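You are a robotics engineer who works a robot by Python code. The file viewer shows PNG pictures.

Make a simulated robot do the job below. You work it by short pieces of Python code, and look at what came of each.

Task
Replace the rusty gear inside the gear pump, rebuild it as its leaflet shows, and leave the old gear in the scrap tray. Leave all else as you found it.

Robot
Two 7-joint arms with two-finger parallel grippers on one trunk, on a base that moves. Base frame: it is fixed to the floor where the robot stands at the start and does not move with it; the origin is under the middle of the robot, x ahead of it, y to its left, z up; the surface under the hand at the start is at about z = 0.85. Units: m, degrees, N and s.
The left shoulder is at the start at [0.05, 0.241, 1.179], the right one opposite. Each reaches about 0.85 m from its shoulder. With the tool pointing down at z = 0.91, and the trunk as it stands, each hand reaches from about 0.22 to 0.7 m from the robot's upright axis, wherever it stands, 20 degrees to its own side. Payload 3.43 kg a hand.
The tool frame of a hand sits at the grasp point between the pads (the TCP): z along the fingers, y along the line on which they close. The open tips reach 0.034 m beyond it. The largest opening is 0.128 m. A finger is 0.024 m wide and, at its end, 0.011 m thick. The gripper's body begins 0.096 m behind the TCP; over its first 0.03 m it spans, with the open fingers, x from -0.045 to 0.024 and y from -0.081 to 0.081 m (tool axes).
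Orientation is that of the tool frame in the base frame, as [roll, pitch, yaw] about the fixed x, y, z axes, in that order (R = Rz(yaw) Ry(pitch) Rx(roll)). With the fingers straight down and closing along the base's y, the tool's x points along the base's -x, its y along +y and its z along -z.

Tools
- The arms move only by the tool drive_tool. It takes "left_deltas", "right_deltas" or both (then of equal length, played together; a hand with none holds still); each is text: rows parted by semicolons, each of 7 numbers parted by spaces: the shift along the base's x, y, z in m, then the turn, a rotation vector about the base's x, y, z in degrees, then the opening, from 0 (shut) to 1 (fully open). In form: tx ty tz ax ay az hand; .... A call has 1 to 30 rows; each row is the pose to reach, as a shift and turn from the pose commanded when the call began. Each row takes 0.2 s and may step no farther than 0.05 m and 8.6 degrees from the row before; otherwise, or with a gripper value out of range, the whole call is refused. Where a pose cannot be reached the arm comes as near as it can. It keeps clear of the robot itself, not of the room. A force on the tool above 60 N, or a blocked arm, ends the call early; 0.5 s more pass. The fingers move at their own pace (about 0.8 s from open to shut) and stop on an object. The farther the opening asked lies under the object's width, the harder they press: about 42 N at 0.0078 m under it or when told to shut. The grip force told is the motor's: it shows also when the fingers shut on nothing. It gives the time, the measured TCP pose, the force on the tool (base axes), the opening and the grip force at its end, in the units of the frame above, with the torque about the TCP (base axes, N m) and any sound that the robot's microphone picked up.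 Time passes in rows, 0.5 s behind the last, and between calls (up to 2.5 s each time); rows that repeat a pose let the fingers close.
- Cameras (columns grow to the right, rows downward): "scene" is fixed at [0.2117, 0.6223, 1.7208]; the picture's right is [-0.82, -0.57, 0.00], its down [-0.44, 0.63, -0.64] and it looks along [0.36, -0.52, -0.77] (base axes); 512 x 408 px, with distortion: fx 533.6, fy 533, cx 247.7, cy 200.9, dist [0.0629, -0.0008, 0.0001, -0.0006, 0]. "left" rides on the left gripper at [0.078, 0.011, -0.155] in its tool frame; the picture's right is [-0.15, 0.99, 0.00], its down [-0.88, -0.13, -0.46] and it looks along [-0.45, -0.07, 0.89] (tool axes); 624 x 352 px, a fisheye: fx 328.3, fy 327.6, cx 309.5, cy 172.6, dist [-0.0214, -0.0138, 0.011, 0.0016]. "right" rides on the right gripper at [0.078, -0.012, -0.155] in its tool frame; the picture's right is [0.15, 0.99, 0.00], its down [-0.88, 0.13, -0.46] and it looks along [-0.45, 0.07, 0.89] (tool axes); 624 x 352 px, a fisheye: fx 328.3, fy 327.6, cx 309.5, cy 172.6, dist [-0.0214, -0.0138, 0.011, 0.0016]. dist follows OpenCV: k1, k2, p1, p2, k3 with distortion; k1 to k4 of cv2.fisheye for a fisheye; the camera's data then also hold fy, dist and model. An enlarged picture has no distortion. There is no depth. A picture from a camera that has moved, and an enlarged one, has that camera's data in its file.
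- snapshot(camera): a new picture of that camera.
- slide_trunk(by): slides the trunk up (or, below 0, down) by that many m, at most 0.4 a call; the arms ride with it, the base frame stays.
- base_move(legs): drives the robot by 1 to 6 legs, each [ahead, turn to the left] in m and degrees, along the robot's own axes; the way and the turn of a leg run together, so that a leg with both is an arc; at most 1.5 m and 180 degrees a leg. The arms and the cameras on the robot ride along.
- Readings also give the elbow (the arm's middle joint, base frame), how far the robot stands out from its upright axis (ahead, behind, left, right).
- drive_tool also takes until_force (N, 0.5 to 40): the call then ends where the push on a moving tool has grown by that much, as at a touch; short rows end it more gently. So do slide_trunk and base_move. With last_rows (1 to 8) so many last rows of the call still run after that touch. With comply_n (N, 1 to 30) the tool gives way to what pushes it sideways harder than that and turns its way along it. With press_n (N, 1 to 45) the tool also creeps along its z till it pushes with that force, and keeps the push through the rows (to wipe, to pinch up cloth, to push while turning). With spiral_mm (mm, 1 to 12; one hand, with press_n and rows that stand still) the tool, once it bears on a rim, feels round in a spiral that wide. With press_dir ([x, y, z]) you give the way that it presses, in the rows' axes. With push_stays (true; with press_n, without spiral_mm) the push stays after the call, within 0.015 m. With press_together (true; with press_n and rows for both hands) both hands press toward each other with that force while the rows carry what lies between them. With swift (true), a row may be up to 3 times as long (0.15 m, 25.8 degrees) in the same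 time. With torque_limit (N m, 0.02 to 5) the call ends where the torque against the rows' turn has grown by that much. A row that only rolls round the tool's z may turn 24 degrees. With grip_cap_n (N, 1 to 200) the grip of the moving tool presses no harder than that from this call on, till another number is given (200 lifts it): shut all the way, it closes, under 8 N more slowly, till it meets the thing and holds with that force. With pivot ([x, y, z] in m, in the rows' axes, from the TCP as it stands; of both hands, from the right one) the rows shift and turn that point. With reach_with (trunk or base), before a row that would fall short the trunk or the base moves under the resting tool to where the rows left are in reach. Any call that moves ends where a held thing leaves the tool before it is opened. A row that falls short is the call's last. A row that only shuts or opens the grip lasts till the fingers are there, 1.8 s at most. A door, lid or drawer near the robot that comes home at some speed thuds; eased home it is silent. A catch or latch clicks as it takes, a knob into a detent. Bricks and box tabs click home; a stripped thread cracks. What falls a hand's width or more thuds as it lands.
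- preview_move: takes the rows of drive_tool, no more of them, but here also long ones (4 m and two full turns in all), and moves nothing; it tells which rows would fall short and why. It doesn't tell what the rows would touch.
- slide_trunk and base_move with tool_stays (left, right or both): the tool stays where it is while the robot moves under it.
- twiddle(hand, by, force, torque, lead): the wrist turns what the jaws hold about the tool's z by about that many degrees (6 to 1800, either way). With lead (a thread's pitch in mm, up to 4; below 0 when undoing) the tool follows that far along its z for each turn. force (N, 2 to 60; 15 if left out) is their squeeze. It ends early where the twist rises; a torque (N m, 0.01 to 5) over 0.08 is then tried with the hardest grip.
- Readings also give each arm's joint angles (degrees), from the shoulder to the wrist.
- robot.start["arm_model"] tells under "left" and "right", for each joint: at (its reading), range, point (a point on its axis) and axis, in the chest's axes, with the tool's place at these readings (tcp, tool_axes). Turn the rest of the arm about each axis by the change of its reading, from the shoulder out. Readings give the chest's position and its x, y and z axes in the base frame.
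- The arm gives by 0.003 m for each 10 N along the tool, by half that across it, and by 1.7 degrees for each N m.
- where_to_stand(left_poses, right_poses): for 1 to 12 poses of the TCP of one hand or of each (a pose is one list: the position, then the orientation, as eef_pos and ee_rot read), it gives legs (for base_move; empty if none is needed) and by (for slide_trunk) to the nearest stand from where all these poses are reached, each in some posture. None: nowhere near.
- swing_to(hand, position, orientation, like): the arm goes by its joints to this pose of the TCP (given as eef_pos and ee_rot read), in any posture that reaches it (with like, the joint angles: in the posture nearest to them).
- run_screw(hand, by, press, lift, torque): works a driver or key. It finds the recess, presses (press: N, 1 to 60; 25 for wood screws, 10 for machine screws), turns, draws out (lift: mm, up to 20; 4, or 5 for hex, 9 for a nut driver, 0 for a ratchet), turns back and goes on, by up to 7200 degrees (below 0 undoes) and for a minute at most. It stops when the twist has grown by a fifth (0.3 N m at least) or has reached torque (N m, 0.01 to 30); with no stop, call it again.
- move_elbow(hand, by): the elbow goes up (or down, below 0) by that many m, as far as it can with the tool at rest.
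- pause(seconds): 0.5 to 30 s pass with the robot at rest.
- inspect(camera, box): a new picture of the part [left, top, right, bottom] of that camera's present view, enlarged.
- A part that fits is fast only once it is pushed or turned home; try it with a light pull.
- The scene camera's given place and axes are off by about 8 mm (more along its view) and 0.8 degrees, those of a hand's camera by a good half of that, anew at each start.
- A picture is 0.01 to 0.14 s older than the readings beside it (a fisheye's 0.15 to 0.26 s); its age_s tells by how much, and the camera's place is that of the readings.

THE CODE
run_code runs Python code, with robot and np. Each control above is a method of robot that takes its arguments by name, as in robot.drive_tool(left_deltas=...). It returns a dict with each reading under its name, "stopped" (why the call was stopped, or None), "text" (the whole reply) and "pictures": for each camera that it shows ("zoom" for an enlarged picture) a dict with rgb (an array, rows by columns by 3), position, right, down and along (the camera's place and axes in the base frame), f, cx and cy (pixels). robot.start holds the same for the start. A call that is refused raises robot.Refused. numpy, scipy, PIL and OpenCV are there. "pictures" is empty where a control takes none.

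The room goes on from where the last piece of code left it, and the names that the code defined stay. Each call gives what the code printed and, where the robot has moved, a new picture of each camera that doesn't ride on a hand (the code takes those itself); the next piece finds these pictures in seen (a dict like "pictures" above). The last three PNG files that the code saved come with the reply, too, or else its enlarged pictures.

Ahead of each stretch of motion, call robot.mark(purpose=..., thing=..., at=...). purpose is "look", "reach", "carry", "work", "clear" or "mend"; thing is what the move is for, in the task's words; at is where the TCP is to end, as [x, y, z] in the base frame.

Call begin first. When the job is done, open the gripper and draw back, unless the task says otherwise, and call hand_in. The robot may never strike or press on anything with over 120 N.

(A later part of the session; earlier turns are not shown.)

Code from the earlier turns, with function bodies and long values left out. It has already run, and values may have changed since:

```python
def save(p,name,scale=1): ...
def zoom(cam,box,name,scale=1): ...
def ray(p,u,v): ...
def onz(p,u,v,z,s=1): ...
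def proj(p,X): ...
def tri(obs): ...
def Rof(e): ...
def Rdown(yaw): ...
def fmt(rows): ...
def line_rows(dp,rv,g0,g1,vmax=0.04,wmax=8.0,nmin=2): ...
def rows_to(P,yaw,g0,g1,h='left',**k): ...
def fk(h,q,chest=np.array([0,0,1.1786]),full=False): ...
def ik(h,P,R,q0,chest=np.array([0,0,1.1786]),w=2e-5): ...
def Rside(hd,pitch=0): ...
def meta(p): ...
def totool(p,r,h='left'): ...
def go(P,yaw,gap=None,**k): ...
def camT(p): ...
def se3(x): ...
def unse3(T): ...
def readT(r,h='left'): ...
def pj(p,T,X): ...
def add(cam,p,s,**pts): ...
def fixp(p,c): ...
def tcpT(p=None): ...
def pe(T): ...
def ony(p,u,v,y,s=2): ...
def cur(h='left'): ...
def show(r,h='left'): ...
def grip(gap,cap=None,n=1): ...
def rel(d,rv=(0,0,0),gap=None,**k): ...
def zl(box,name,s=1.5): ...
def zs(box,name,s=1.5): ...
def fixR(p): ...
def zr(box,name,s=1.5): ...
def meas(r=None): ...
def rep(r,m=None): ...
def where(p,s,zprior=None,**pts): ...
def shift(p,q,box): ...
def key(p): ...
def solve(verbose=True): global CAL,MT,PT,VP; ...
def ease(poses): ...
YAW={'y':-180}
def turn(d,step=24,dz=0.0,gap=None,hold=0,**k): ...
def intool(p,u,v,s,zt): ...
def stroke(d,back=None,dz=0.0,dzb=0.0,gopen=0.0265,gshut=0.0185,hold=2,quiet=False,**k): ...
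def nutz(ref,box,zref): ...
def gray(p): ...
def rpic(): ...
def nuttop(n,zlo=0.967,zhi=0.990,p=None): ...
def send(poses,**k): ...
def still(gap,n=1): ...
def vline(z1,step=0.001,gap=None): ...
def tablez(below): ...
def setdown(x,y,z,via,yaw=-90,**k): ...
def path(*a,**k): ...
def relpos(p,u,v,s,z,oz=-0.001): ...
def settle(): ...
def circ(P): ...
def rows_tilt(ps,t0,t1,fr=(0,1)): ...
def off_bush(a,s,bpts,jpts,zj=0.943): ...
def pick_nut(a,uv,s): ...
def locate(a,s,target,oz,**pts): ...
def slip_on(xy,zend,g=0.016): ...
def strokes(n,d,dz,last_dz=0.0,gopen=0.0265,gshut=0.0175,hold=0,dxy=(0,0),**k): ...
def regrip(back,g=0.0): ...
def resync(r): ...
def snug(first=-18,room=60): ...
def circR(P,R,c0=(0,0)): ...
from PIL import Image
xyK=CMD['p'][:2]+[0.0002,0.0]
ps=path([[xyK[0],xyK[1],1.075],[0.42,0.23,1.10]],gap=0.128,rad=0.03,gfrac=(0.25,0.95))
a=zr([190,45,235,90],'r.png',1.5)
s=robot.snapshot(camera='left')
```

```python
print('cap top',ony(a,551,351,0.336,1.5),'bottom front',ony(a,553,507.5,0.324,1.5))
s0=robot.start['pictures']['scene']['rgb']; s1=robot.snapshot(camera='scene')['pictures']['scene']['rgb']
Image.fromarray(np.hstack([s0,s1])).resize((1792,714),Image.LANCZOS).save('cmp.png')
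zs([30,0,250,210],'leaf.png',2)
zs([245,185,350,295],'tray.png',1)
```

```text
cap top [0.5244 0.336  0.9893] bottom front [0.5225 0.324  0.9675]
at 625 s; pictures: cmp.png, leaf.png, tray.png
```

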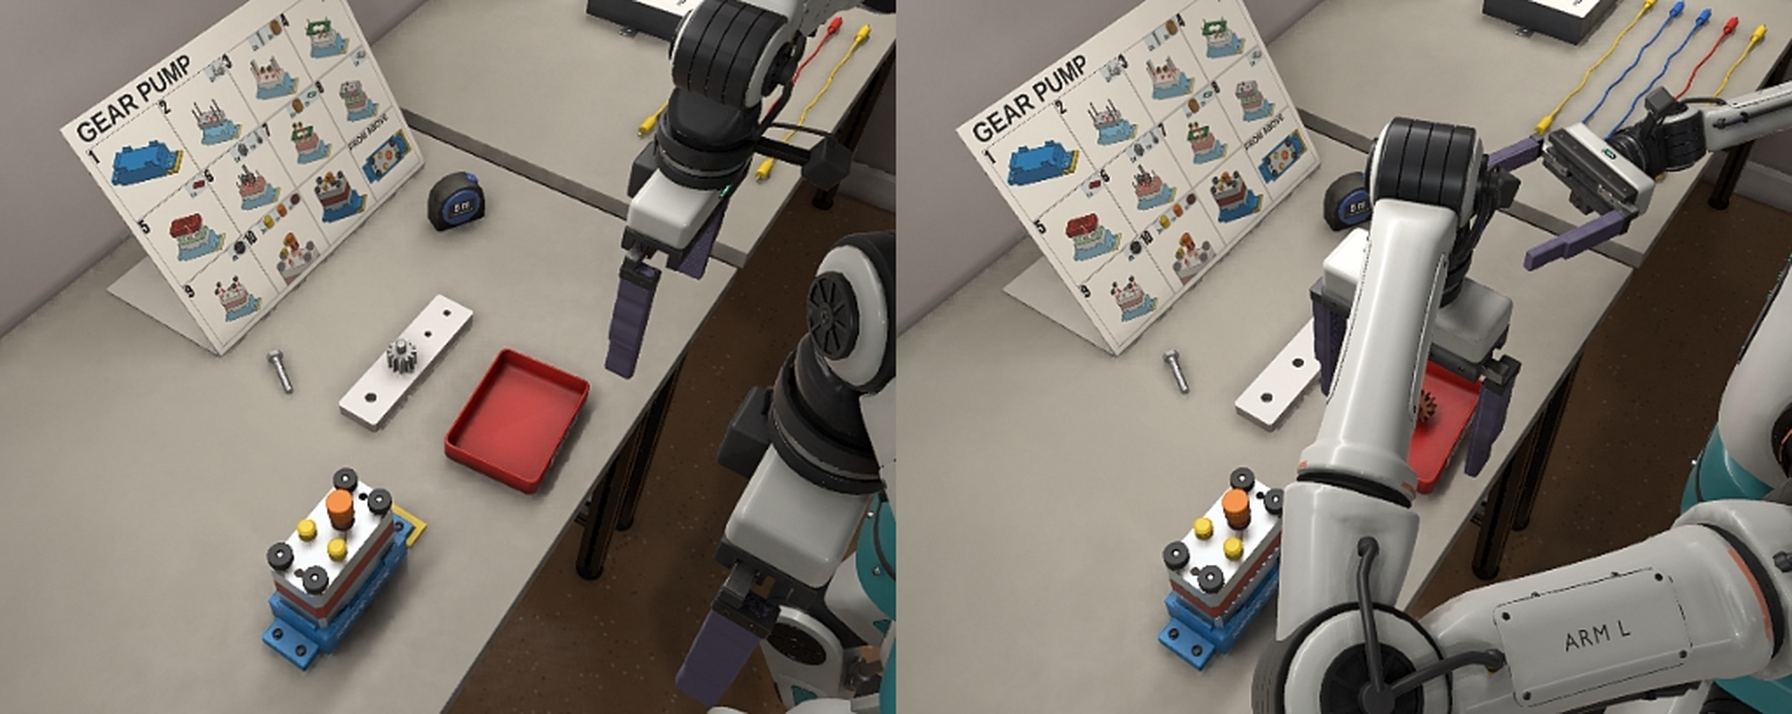

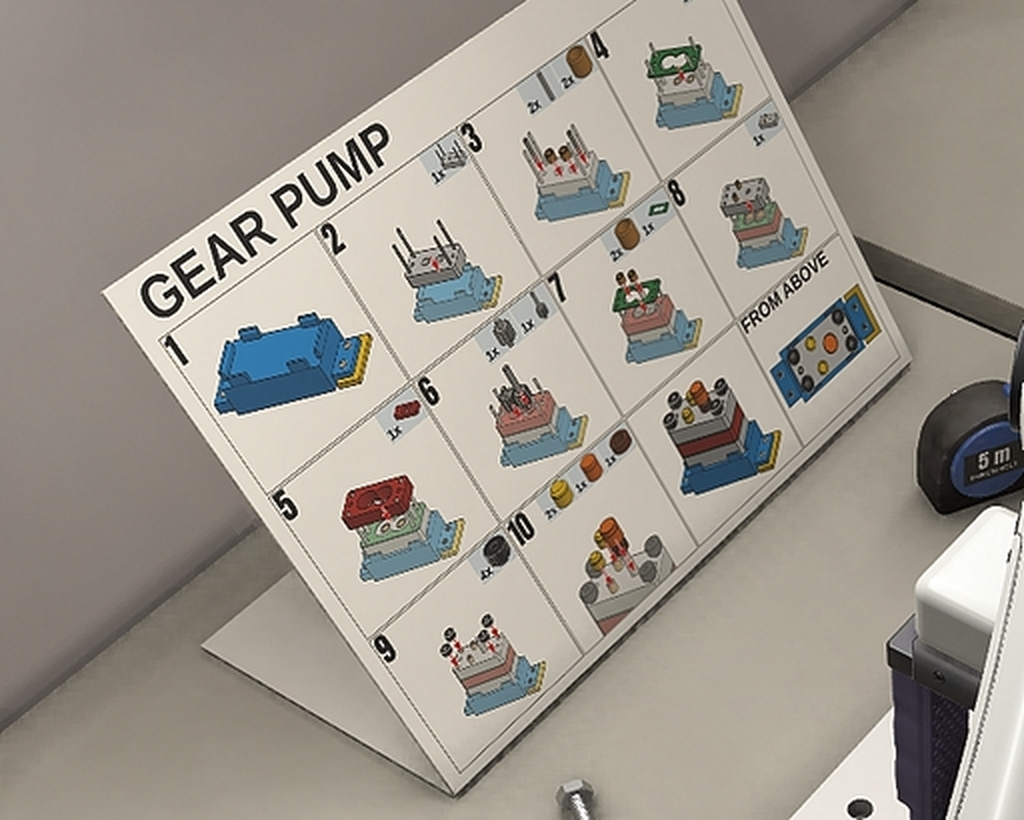

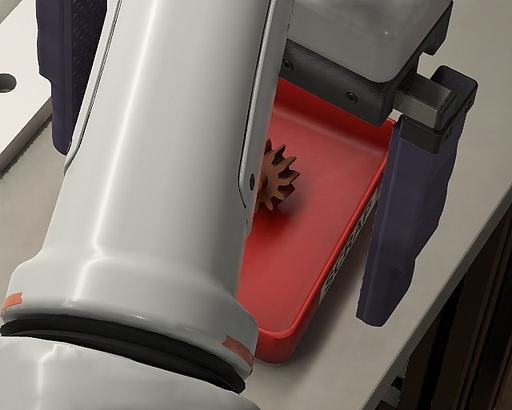

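Request:
hand_in()

```text
Handed in.
```

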